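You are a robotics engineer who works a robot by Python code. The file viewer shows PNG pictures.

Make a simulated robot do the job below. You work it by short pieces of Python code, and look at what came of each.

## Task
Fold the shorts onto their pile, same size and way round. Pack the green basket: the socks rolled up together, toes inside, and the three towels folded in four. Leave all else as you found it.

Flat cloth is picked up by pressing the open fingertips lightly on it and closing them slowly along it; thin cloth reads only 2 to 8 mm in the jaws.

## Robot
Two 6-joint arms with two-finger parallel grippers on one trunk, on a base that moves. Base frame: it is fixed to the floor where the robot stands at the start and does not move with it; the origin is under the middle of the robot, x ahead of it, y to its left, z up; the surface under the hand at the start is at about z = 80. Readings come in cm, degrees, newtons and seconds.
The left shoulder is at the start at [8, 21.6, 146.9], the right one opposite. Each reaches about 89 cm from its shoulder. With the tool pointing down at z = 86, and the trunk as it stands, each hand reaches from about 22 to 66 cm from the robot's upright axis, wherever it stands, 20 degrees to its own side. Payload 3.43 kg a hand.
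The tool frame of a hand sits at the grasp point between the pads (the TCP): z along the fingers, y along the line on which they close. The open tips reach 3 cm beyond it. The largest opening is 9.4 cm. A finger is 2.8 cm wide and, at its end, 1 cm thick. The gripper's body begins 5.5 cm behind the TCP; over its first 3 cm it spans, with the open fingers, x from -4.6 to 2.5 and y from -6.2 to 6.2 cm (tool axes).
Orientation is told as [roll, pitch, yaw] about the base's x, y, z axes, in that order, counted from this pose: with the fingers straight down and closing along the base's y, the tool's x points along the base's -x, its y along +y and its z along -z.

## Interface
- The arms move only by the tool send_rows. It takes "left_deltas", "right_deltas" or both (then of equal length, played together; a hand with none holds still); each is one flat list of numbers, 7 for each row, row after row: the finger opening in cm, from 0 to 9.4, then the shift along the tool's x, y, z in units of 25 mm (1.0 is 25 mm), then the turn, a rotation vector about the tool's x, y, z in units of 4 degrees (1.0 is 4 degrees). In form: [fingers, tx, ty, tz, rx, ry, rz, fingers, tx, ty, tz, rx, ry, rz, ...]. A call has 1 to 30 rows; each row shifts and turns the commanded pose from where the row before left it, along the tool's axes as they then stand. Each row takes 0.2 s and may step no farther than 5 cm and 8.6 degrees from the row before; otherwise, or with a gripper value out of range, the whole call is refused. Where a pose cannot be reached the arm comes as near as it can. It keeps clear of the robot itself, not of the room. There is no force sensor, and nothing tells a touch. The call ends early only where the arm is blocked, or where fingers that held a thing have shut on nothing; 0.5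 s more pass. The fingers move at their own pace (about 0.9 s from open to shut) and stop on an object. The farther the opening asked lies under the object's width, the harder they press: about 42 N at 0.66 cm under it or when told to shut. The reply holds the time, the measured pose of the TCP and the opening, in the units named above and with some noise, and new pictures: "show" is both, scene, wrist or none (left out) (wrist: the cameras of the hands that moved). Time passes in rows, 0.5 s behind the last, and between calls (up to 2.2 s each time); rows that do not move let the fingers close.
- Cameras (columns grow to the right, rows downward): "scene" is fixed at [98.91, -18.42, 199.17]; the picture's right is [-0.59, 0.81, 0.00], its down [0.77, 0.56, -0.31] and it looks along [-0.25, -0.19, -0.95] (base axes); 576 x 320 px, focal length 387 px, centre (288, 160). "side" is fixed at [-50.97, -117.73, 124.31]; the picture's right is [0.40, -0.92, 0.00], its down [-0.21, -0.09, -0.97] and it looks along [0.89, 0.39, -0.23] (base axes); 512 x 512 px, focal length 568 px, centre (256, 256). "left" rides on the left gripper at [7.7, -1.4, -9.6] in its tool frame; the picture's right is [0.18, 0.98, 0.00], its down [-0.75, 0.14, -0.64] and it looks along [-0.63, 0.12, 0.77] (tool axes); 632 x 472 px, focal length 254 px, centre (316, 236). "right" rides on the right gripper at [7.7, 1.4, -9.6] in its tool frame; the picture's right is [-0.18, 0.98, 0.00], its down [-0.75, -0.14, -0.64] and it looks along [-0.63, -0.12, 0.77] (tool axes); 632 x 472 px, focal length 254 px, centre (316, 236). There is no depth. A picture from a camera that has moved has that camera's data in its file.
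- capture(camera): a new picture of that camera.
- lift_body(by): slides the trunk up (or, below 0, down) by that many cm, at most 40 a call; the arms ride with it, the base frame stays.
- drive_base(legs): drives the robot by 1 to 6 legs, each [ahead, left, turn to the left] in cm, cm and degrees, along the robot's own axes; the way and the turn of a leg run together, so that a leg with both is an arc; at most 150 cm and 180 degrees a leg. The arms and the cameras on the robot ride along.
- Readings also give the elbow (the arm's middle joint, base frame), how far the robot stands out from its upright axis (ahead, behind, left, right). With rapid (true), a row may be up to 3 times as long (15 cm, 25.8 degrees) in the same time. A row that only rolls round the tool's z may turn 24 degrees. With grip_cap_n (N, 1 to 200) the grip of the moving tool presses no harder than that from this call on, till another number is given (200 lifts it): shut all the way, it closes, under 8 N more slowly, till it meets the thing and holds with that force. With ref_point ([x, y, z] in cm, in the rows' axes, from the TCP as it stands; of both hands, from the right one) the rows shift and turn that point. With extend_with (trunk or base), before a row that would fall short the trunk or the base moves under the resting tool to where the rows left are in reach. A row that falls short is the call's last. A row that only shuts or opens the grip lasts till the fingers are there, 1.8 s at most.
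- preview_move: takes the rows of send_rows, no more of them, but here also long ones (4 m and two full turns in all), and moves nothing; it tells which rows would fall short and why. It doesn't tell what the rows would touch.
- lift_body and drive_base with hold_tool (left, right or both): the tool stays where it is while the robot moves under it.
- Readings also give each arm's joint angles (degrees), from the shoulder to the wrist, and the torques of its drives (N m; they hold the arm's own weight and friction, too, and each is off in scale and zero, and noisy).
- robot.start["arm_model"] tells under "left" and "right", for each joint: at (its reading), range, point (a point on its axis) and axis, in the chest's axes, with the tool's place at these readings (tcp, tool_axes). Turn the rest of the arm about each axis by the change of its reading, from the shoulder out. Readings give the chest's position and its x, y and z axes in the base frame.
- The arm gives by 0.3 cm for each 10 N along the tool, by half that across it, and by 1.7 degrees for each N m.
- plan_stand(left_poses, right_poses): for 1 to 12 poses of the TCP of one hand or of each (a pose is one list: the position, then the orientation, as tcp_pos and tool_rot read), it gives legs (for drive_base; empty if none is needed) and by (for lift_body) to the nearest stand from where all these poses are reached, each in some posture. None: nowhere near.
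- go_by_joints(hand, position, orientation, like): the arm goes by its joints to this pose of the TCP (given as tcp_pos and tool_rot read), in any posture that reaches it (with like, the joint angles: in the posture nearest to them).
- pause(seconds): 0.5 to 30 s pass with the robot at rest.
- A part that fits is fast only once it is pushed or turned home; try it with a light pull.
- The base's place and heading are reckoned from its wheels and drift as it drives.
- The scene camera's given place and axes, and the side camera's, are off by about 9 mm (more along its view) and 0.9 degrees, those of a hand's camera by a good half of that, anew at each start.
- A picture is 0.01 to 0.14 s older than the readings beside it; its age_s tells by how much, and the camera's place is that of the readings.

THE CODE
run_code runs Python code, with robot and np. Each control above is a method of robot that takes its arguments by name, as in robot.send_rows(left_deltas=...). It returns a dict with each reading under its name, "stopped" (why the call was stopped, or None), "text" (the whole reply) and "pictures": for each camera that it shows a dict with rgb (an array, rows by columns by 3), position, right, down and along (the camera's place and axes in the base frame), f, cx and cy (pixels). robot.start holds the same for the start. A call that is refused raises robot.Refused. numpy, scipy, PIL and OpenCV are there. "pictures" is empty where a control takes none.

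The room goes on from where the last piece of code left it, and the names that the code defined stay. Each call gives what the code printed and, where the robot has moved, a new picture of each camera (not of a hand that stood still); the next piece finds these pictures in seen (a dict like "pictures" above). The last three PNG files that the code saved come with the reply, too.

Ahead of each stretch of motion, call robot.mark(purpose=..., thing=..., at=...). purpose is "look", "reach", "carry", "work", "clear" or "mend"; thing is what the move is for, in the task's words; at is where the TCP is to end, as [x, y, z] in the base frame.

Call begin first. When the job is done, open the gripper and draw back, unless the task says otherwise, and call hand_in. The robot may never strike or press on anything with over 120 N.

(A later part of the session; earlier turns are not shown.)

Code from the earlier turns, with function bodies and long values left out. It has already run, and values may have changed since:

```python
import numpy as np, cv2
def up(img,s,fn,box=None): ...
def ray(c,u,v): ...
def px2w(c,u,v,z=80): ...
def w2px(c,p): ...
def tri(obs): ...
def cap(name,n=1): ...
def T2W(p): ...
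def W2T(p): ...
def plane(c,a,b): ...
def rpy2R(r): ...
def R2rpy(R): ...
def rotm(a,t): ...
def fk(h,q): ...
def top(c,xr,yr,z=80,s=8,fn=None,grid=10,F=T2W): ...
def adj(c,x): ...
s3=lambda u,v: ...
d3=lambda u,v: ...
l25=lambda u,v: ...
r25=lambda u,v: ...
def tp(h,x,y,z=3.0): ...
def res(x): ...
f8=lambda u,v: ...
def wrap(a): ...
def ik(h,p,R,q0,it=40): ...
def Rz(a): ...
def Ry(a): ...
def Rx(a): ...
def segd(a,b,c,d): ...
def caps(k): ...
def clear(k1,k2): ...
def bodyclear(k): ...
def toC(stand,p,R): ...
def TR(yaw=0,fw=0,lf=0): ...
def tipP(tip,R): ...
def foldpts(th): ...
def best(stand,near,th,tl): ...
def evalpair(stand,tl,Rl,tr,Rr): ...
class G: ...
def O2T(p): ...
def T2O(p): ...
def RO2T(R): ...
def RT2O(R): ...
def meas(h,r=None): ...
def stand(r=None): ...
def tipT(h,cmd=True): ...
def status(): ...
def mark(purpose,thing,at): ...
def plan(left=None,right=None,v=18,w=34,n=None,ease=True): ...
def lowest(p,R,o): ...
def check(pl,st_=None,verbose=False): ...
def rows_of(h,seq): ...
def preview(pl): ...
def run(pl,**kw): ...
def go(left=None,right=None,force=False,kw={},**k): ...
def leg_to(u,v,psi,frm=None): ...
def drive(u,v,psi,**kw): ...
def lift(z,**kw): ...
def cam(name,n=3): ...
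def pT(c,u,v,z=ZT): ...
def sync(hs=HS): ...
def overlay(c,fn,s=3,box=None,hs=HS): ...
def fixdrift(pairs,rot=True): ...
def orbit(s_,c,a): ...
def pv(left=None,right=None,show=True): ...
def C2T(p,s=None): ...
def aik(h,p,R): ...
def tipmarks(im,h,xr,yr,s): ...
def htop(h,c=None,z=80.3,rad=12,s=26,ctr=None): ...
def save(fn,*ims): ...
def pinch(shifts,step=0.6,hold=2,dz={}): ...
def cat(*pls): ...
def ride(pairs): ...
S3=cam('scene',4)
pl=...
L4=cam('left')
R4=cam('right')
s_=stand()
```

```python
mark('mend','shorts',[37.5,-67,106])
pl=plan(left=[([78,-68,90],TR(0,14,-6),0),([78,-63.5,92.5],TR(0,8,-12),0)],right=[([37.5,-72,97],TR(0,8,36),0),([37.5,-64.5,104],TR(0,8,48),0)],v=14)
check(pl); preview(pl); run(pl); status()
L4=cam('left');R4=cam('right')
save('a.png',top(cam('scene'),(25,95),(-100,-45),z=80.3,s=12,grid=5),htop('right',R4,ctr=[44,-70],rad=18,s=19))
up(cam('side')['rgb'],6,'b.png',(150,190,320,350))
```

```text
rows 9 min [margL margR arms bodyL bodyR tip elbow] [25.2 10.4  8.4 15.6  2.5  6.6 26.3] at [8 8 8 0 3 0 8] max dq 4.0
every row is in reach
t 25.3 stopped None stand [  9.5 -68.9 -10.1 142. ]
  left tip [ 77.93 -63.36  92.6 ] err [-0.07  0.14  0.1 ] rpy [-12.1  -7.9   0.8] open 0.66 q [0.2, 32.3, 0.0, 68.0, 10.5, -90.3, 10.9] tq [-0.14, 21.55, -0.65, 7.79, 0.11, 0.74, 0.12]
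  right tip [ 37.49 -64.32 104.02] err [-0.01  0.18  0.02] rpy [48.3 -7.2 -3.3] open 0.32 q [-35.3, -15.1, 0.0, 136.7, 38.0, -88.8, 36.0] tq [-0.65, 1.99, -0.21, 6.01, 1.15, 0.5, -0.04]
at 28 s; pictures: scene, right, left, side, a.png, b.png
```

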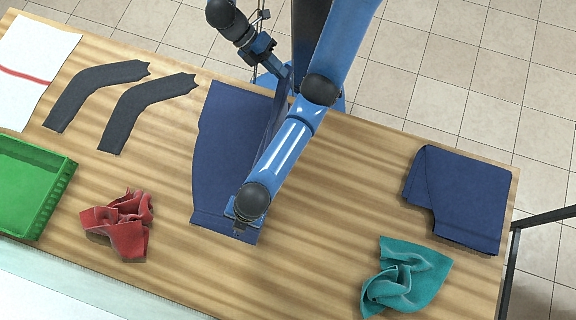

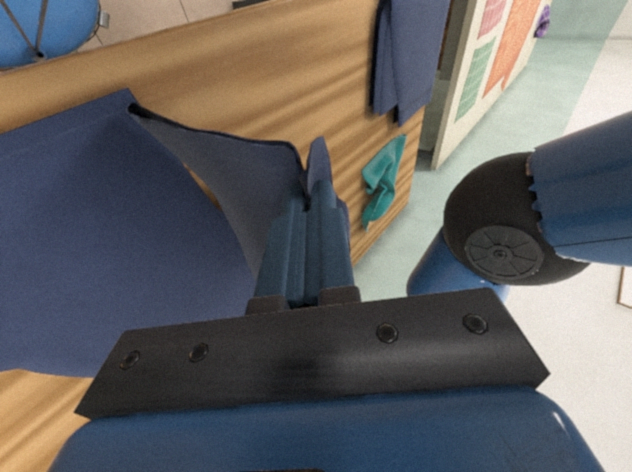

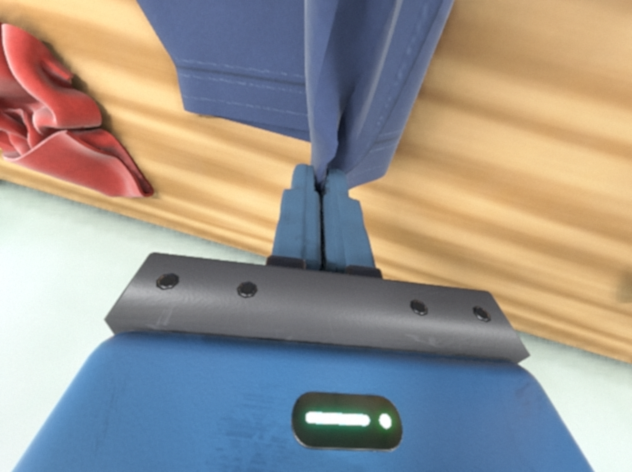

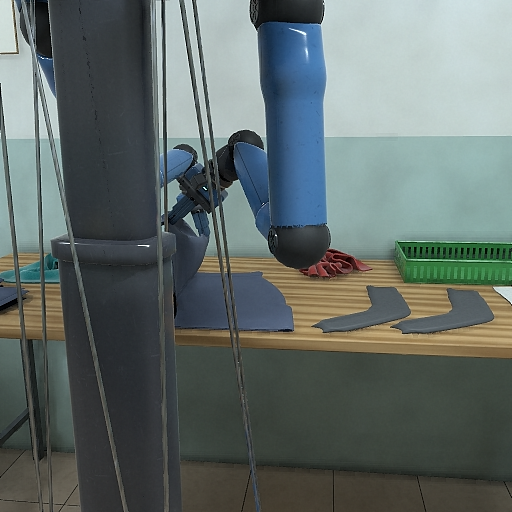

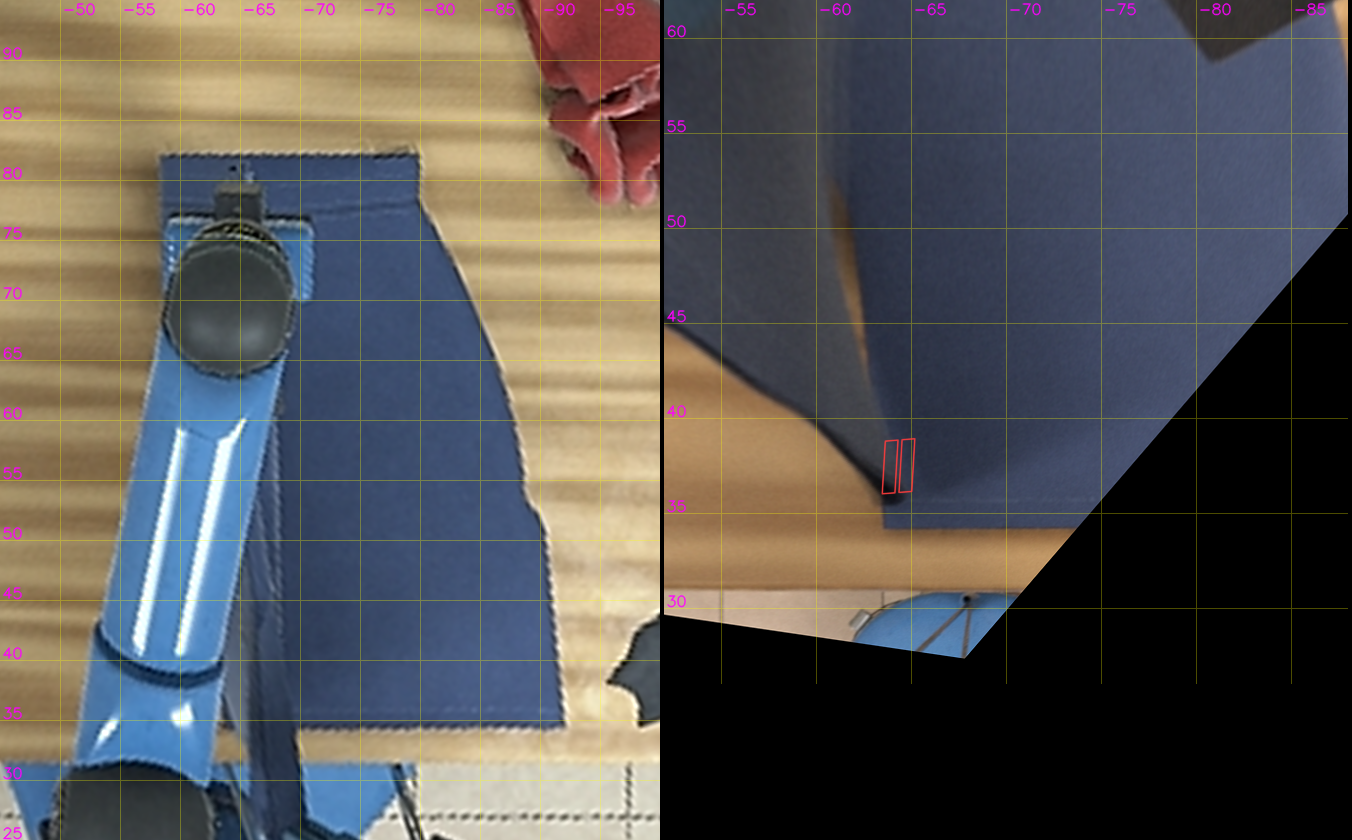

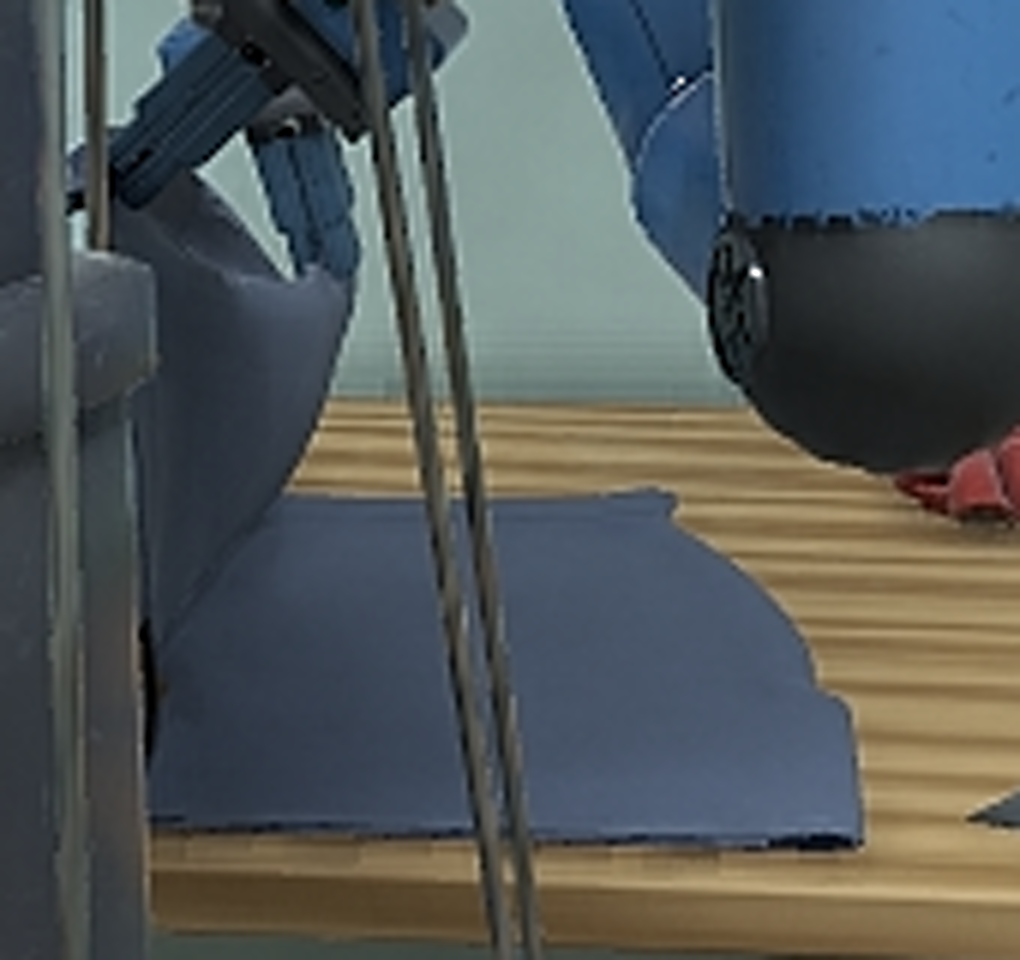

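```python
mark('work','shorts',[37.6,-85.6,84])
pl=plan(left=[([78,-65.8,91.3],TR(0,11,-8),0),([78,-68.3,89],TR(0,16,-4),0),([78,-71.5,85.3],TR(0,22,0),0),([78,-74.0,81.9],TR(0,26,2),0)],
        right=[([37.3,-68.3,101.3],TR(0,8,45),0),([37.3,-72.5,96.5],TR(0,6,40),0),([37.5,-79,88.7],TR(0,3,34),0),([37.7,-85.5,81.8],TR(0,0,30),0)],v=13)
check(pl); preview(pl); run(pl); status()
L4=cam('left');R4=cam('right')
save('a.png',top(cam('scene'),(25,95),(-100,-45),z=80.8,s=12,grid=5),htop('right',R4,ctr=[44,-78],rad=18,s=19,z=80.8))
up(cam('side')['rgb'],6,'b.png',(150,190,320,350))
```

```text
rows 14 min [margL margR arms bodyL bodyR tip elbow] [12.1 10.4  8.8 15.6  1.   1.5 26.4] at [13  0  0  9 12 13  0] max dq 4.0
every row is in reach
t 31.1 stopped None stand [  9.5 -68.9 -10.1 142. ]
  left tip [ 77.87 -73.95  81.93] err [-0.13  0.05  0.03] rpy [  2.  -25.7  -0.2] open 0.68 q [-18.7, 33.4, 0.0, 43.7, -16.6, -56.3, 35.8] tq [0.3, 20.72, -0.81, 8.26, -0.56, 0.72, 0.02]
  right tip [ 37.75 -85.43  81.86] err [0.05 0.07 0.06] rpy [30.3 -0.4 -0.3] open 0.31 q [3.4, -17.0, 0.0, 106.2, 29.7, -95.5, -12.0] tq [0.91, 0.08, -0.25, 4.67, -0.13, -1.59, -0.08]
at 31 s; pictures: scene, right, left, side, a.png, b.png
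```

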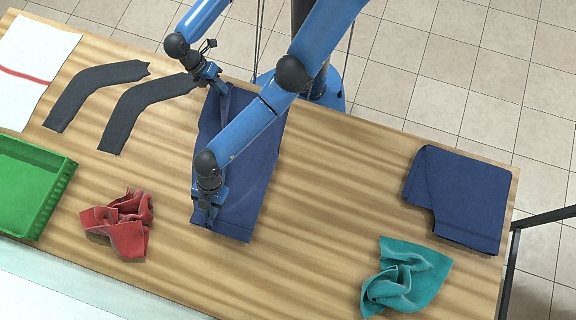

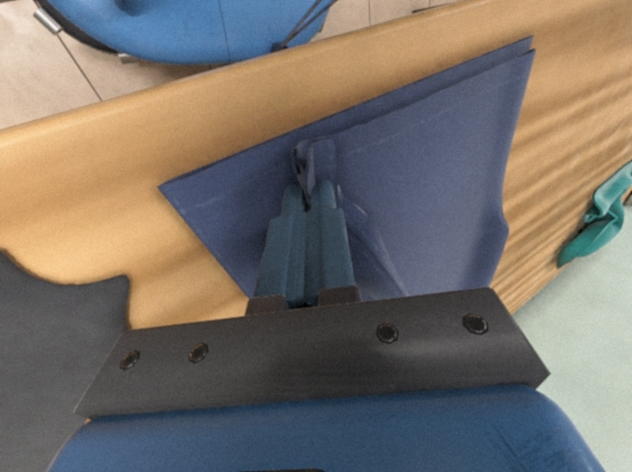

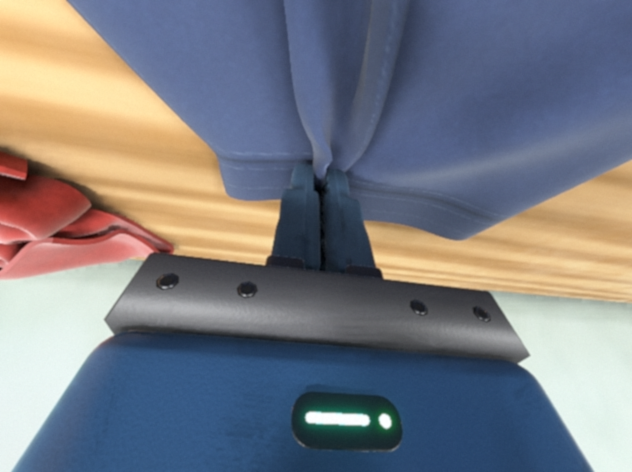

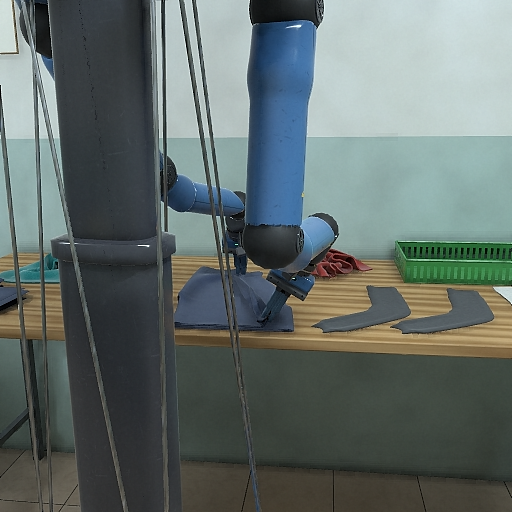

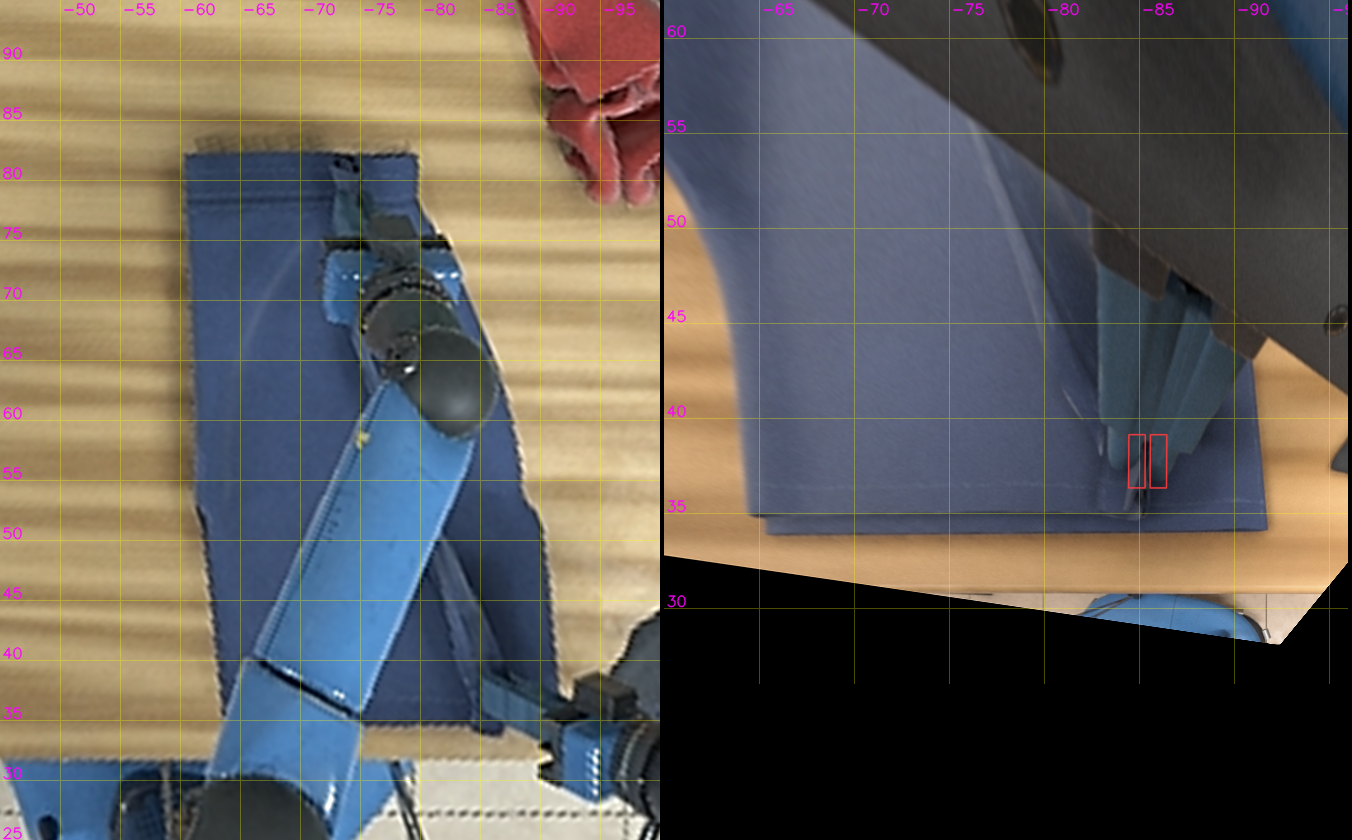

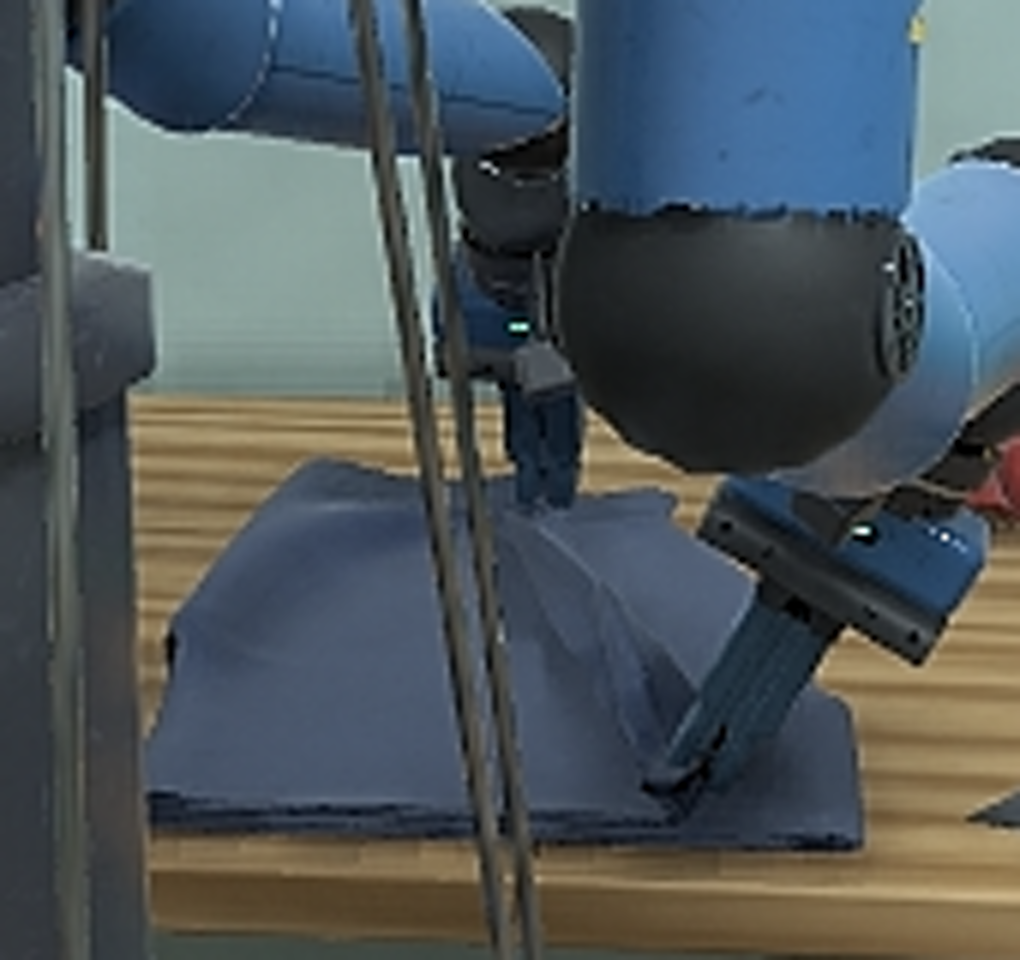

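```python
mark('clear','shorts',[38,-93,88])
pl=plan(left=[([78,-75.0,81.8],TR(0,28,-2),2.4),([78,-78,81.7],TR(0,30,-6),2.6),([77.5,-82,81.8],TR(0,32,-10),2.8),([74,-82.5,87],TR(0,28,-8),3.5)],
        right=[([37.7,-86.5,81.7],TR(0,0,20),2.4),([37.8,-89.5,81.3],TR(0,0,10),2.6),([38,-93.5,81.4],TR(0,0,4),2.8),([41,-94,87],TR(0,0,0),3.5)],v=9)
check(pl); preview(pl); run(pl); status()
L4=cam('left');R4=cam('right')
save('a.png',top(cam('scene'),(25,95),(-100,-45),z=80.8,s=12,grid=5),htop('right',R4,ctr=[48,-82],rad=18,s=19,z=80.8))
up(cam('side')['rgb'],6,'b.png',(150,190,320,350))
```

```text
rows 11 min [margL margR arms bodyL bodyR tip elbow] [ 8.9 10.  14.8 12.3  1.1  0.9 26.1] at [ 5 10 10 10  0  5 10] max dq 8.0
every row is in reach
t 34.5 stopped None stand [  9.5 -68.9 -10.1 142. ]
  left tip [ 74.01 -82.56  87.02] err [ 0.01 -0.06  0.02] rpy [ -8.6 -28.1   2. ] open 3.58 q [-25.9, 27.4, 0.0, 62.1, -11.0, -62.1, 38.6] tq [-1.11, 19.2, -0.88, 7.5, -0.2, 0.49, 0.12]
  right tip [ 40.93 -93.95  87.02] err [-0.07  0.05  0.02] rpy [-0.1 -0.2 -0.2] open 3.61 q [-5.2, -12.5, 0.0, 117.6, -0.1, -104.8, -4.8] tq [0.22, 3.21, -0.15, 5.63, -0.02, -0.01, -0.03]
at 35 s; pictures: scene, right, left, side, a.png, b.png
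```

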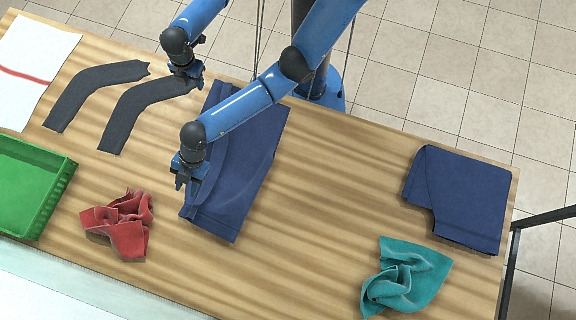

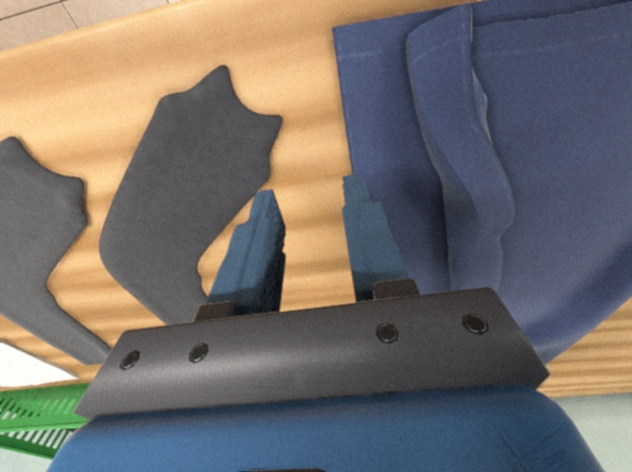

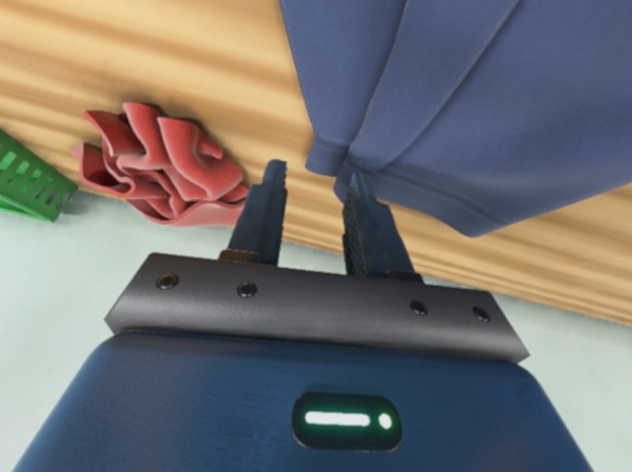

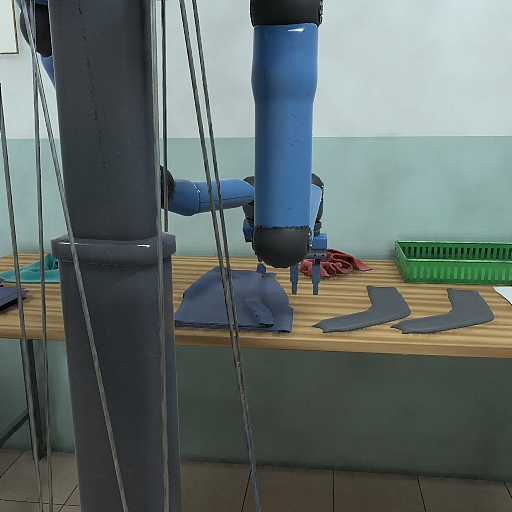

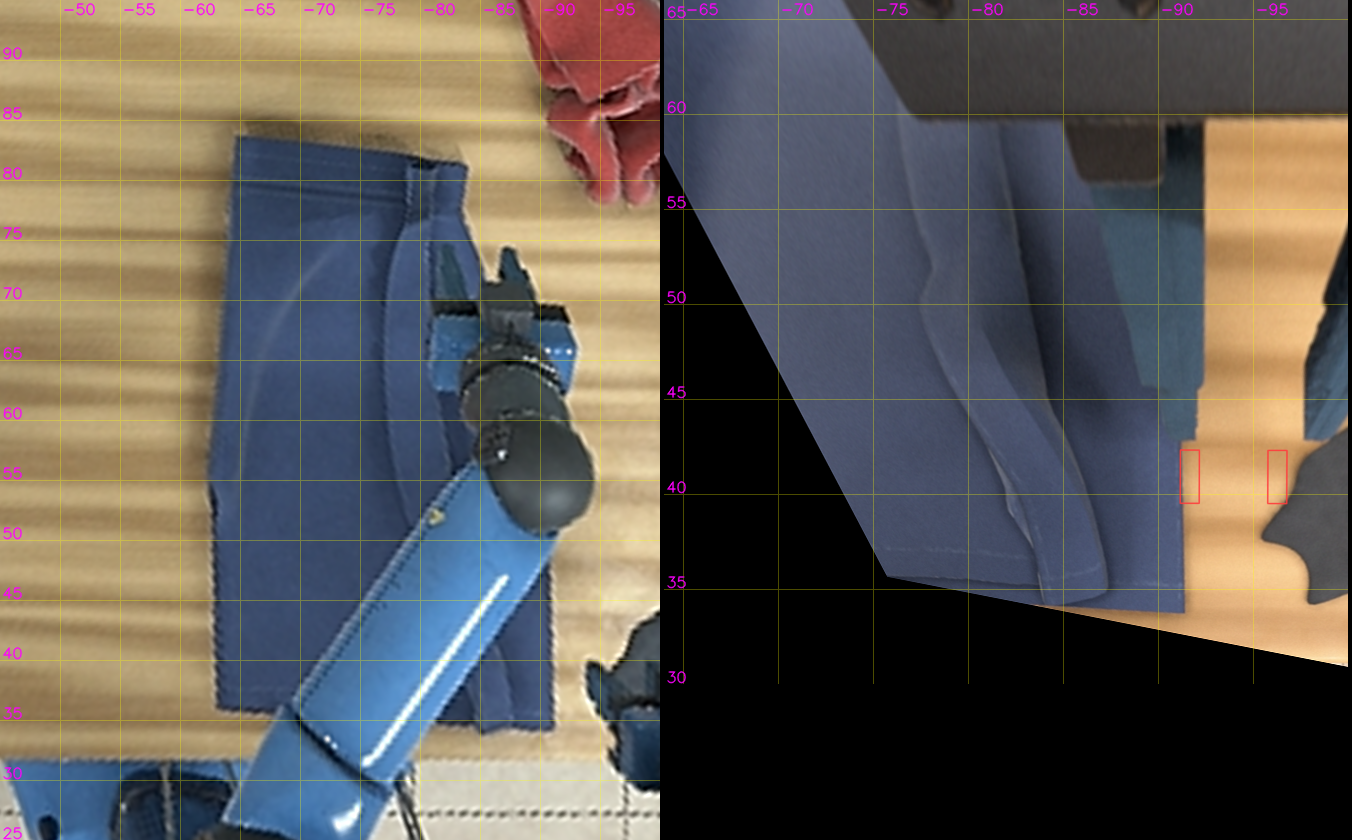

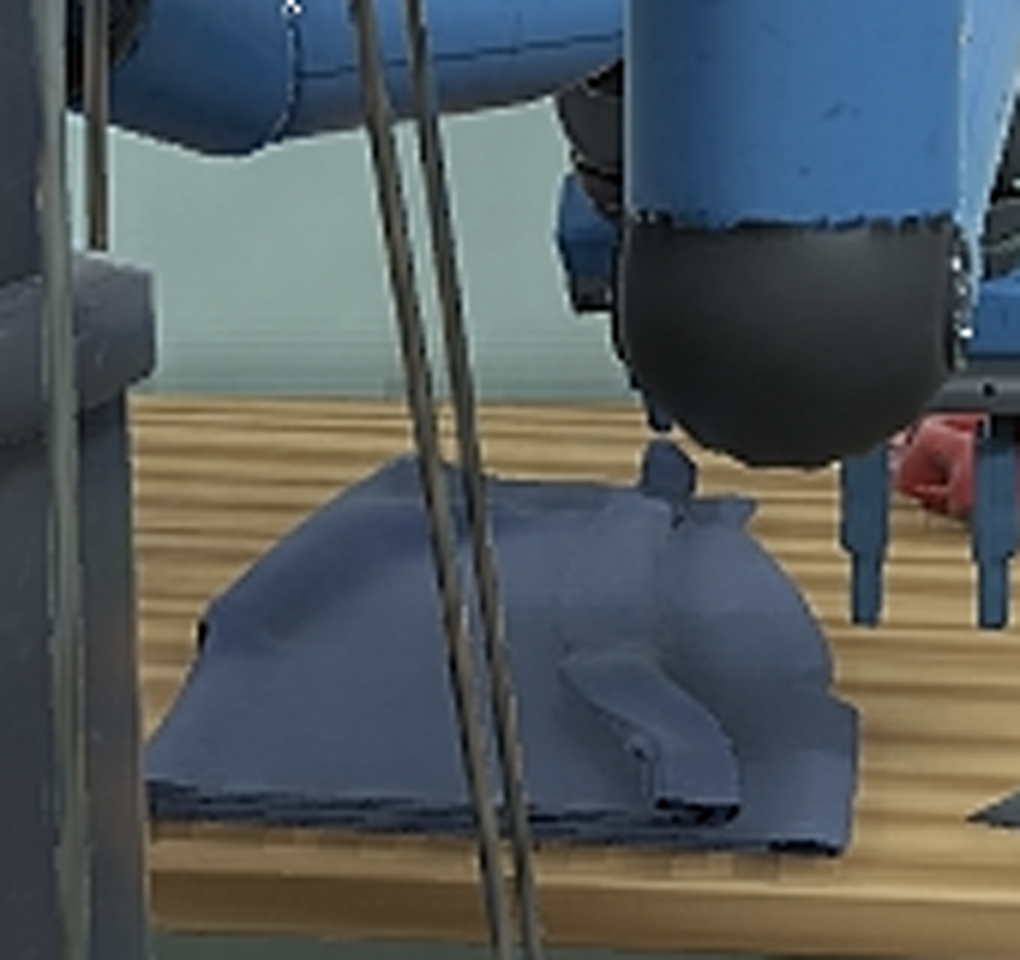

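```python
mark('mend','shorts',[57,-78,88])
pl=plan(left=[([66,-68,91],TR(-40,14,0),6),([57,-57,89],TR(-90,0,0),7)],
        right=[([48,-88,88],TR(0,0,0),3.5),([57,-78,85.5],TR(0,0,0),3.5)],v=16)
check(pl); preview(pl); run(pl); status()
L4=cam('left');R4=cam('right');S4=cam('scene')
save('a.png',htop('left',L4,ctr=[57,-76],rad=13,s=24,z=82),htop('right',R4,ctr=[57,-76],rad=13,s=24,z=82))
```

```text
rows 17 min [margL margR arms bodyL bodyR tip elbow] [ 6.7  7.9  7.8  7.   2.8  5.8 25.9] at [16  5 10 16  0 16  4] max dq 8.0
every row is in reach
t 38.4 stopped None stand [  9.5 -68.9 -10.1 142. ]
  left tip [ 56.99 -57.05  89.05] err [-0.01 -0.05  0.05] rpy [  0.1   0.2 -89.9] open 6.89 q [-2.6, 2.7, 0.0, 105.7, -0.2, -108.4, -77.3] tq [-0.8, 11.1, -1.24, 7.17, -0.04, 0.08, 0.21]
  right tip [ 56.93 -77.99  85.51] err [-0.07  0.01  0.01] rpy [-0.1 -0.2 -0.1] open 3.61 q [-27.5, 15.8, 0.0, 82.4, -0.1, -98.0, 17.6] tq [0.86, 10.05, -0.14, 5.8, 0.05, -0.01, -0.04]
at 38 s; pictures: scene, right, left, side, a.png
```

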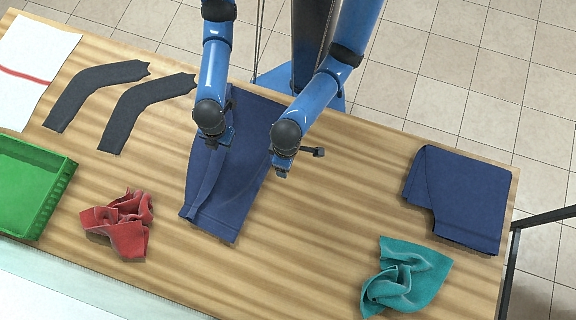

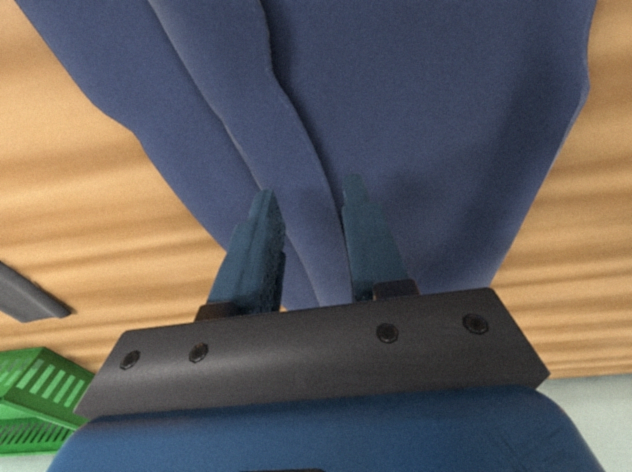

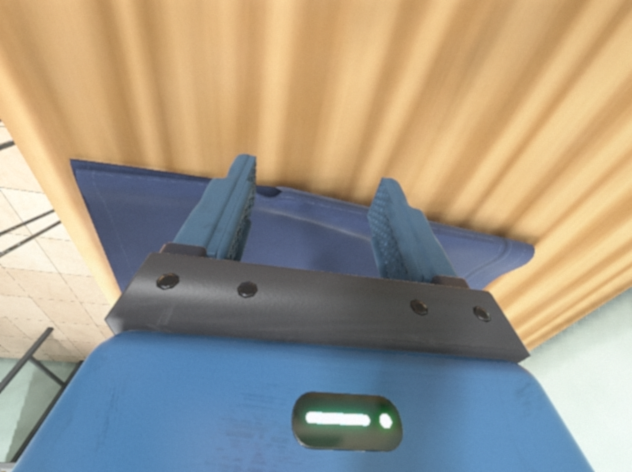

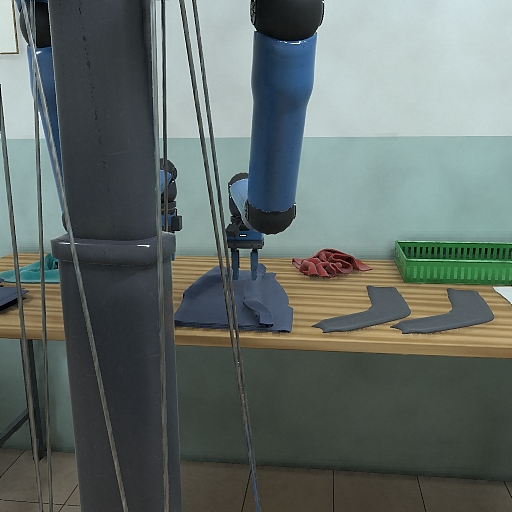

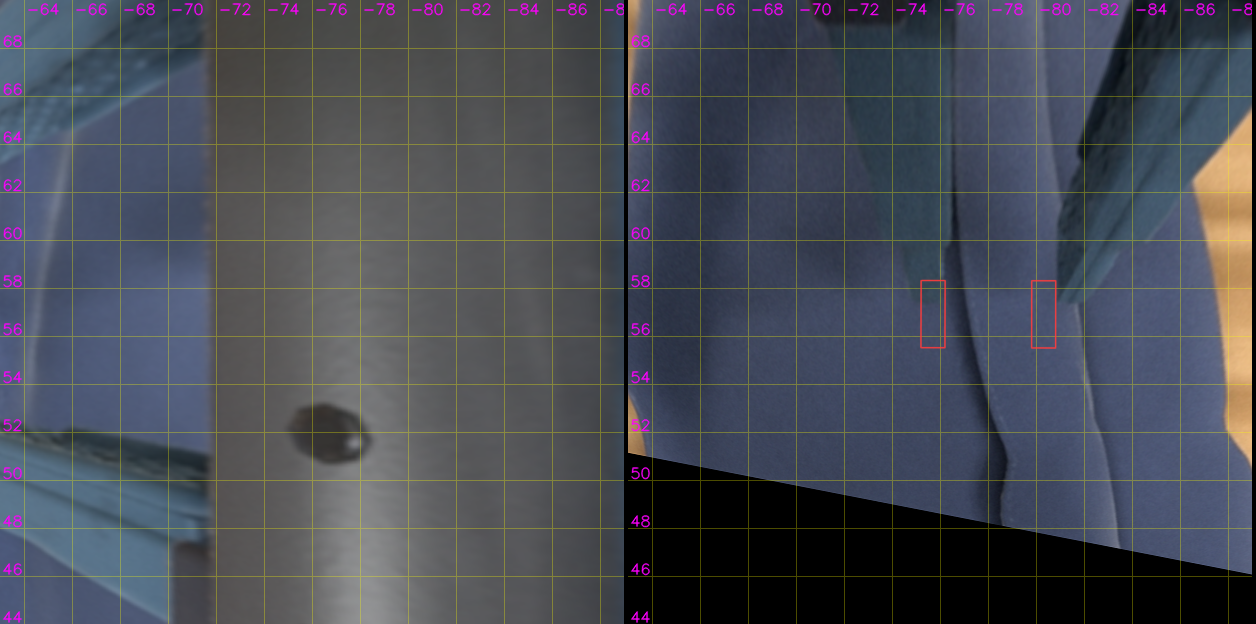

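```python
go(right=[([55.5,-77.8,81.15],None,3.5)],n=6); status()
run(pinch({'right':[0,-1.3,0]},step=0.5)); status()
```

```text
rows 6 min [margL margR arms bodyL bodyR tip elbow] [ 6.7 17.6  8.9  7.   7.6  1.4 26.3] at [0 0 0 0 5 5 0] max dq 2.0
t 40.1 stopped None stand [  9.5 -68.9 -10.1 142. ]
  left tip [ 57.   -57.04  89.01] err [-0.   -0.04  0.01] rpy [  0.1   0.2 -89.8] open 6.89 q [-2.6, 2.7, 0.0, 105.7, -0.3, -108.4, -77.2] tq [-1.11, 10.79, -0.98, 7.43, 0.04, -0.04, 0.18]
  right tip [ 55.43 -77.78  81.17] err [-0.07  0.02  0.02] rpy [-0.1 -0.2 -0.2] open 3.61 q [-28.4, 13.7, 0.0, 77.6, -0.1, -91.1, 18.5] tq [0.6, 9.96, -0.26, 5.24, 0.04, 0.07, -0.05]
t 41.9 stopped None stand [  9.5 -68.9 -10.1 142. ]
  left tip [ 57.   -57.04  89.01] err [-0.   -0.04  0.01] rpy [  0.1   0.2 -89.8] open 6.89 q [-2.6, 2.7, 0.0, 105.7, -0.3, -108.4, -77.2] tq [-1.02, 11.14, -0.56, 7.66, 0.04, -0.02, 0.09]
  right tip [ 55.41 -79.11  81.16] err [-0.09 -0.01  0.01] rpy [-0.1 -0.2 -0.1] open 0.26 q [-26.7, 12.9, 0.0, 78.6, -0.1, -91.3, 16.7] tq [0.23, 9.29, -0.31, 5.32, -0.06, -0.08, 0.0]
at 42 s; pictures: scene, right, side
```

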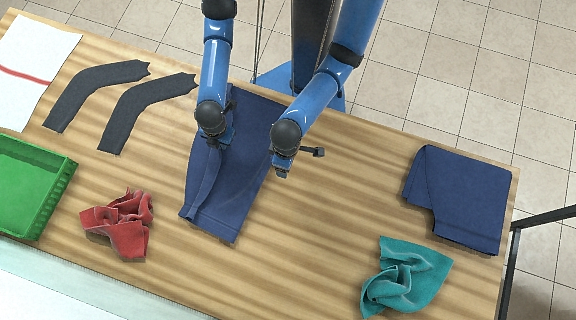

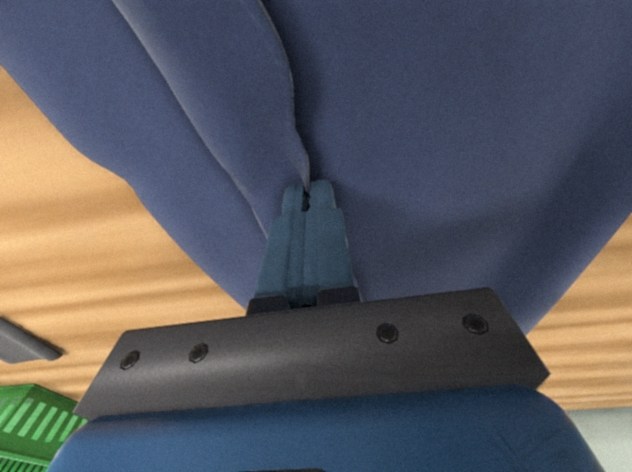

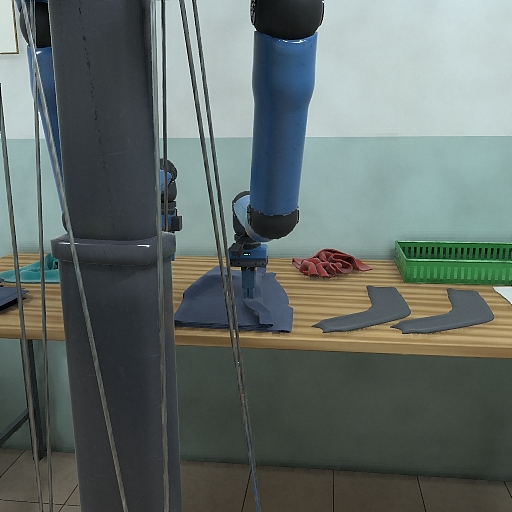

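```python
go(right=[([55.5,-80,85],TR(0,0,8),0),([55.5,-82.5,87.5],TR(0,0,20),0),([55.5,-85,85.5],TR(0,0,32),0)],v=10); status()
up(cam('side')['rgb'],6,'b.png',(150,190,320,350))
save('a.png',top(cam('scene'),(25,95),(-100,-45),z=80.8,s=12,grid=5))
```

```text
rows 8 min [margL margR arms bodyL bodyR tip elbow] [ 6.7 15.  11.2  7.   7.7  2.1 26.3] at [0 4 0 0 0 0 0] max dq 7.0
t 44.0 stopped None stand [  9.5 -68.9 -10.1 142. ]
  left tip [ 57.   -57.04  89.01] err [-0.   -0.04  0.01] rpy [  0.1   0.2 -89.8] open 6.89 q [-2.6, 2.7, 0.0, 105.7, -0.2, -108.4, -77.2] tq [-1.64, 10.64, -0.6, 7.45, 0.0, -0.09, 0.14]
  right tip [ 55.48 -85.    85.57] err [-0.02 -0.    0.07] rpy [31.8 -0.1  0.1] open 0.25 q [-2.2, 10.7, 0.0, 83.2, 31.7, -97.4, -4.8] tq [0.46, 8.55, -0.13, 5.65, 0.44, -0.18, 0.02]
at 44 s; pictures: scene, right, side, b.png, a.png
```

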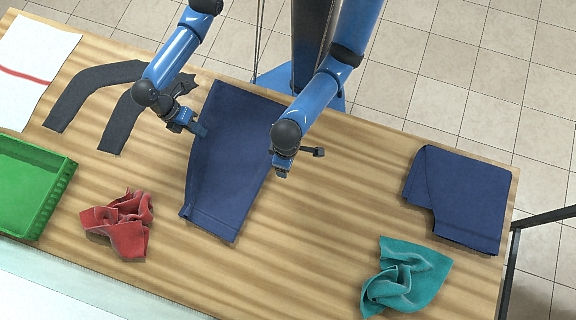

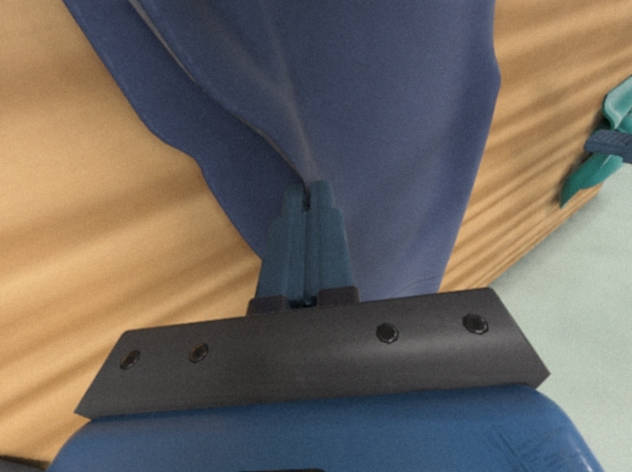

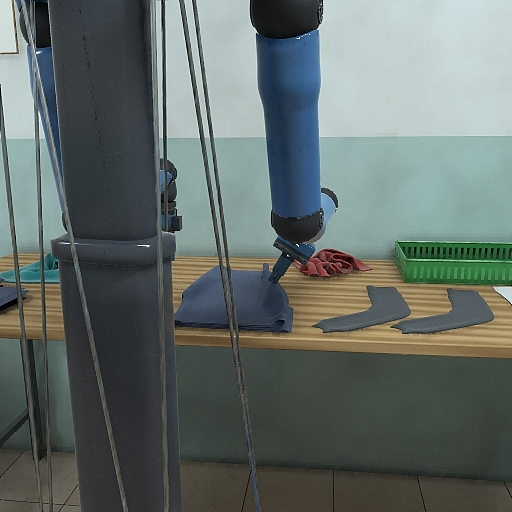

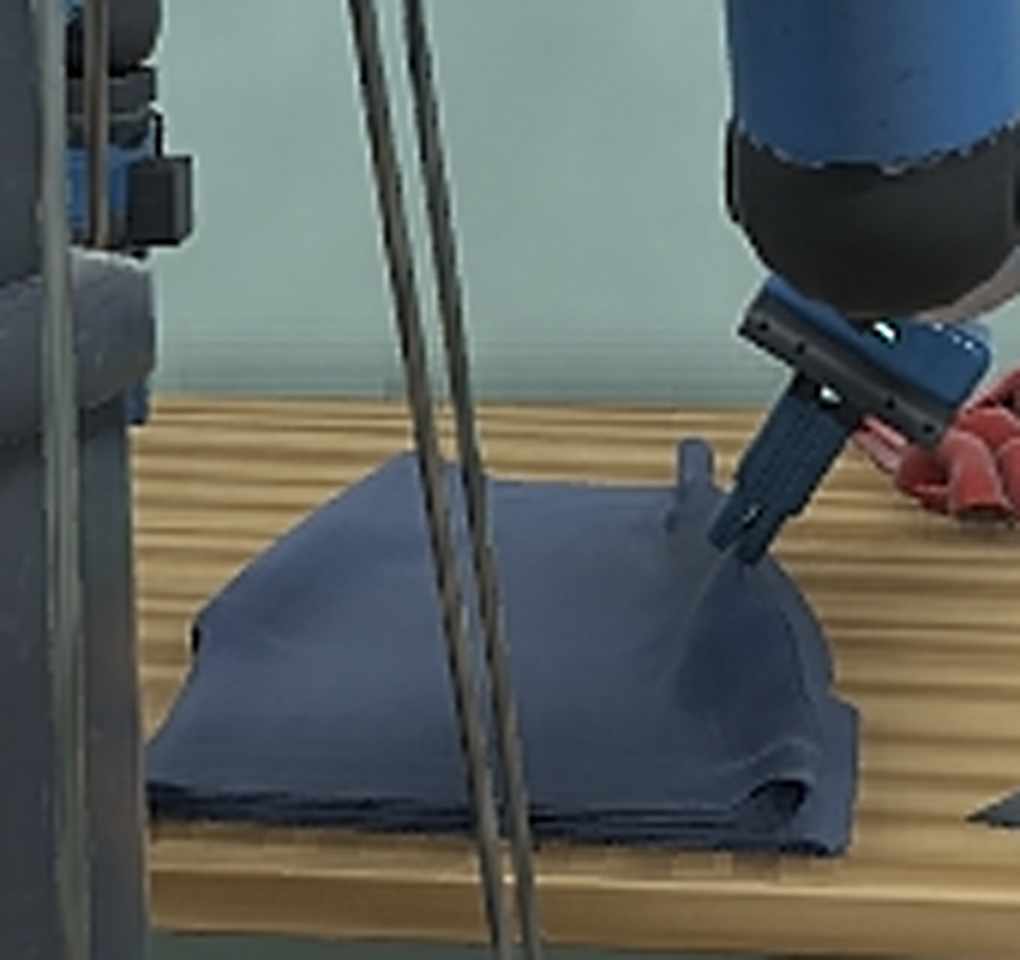

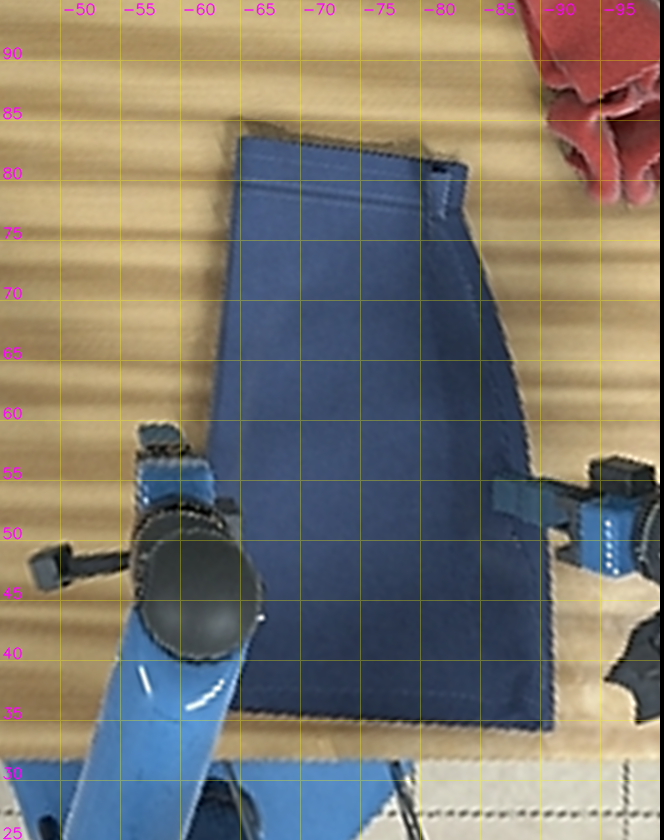

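```python
go(right=[([55.5,-86.4,82.1],TR(0,0,36),0)],n=4)
mark('reach','shorts',[53.5,-85.6,87])
pl=plan(left=[None,None,([56,-60,87.5],TR(-92),7.5),([55.2,-64.6,85],TR(-94.5),7.5)],
        right=[([55.5,-86.9,82.5],TR(0,0,36),2.2),([55.5,-90,86.5],TR(0,0,32),3),([54.5,-88,87],TR(45,0,12),6),([53.5,-85.6,85],TR(85.5),7.5)],v=12,w=40)
check(pl); preview(pl); run(pl); status()
L4=cam('left');R4=cam('right');S4=cam('scene')
save('a.png',htop('left',L4,rad=13,s=24,z=81),htop('right',R4,rad=13,s=24,z=81))
save('b.png',top(S4,(25,95),(-100,-45),z=80.8,s=12,grid=5))
```

```text
rows 4 min [margL margR arms bodyL bodyR tip elbow] [ 6.7 18.8 22.6  7.  10.3  1.8 26.3] at [0 0 0 0 0 3 0] max dq 3.0
rows 20 min [margL margR arms bodyL bodyR tip elbow] [ 6.7 12.  11.1  6.3  7.2  1.5 26.2] at [ 0  8 19 19 19  1 12] max dq 6.0
every row is in reach
t 49.9 stopped None stand [  9.5 -68.9 -10.1 142. ]
  left tip [ 55.15 -64.64  85.02] err [-0.05 -0.04  0.02] rpy [ -0.1  -0.2 -94.2] open 7.49 q [-14.3, 2.9, 0.0, 98.3, 0.2, -101.1, -69.7] tq [-1.33, 10.71, -0.8, 8.05, 0.01, -0.06, 0.17]
  right tip [ 53.47 -85.6   85.03] err [-0.03  0.    0.03] rpy [-0.2  0.1 85.6] open 7.45 q [-18.7, 7.5, 0.0, 92.7, -0.2, -100.0, -77.1] tq [0.65, 8.23, -0.14, 5.68, 0.03, -0.05, 0.03]
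at 50 s; pictures: scene, right, left, side, a.png, b.png
```

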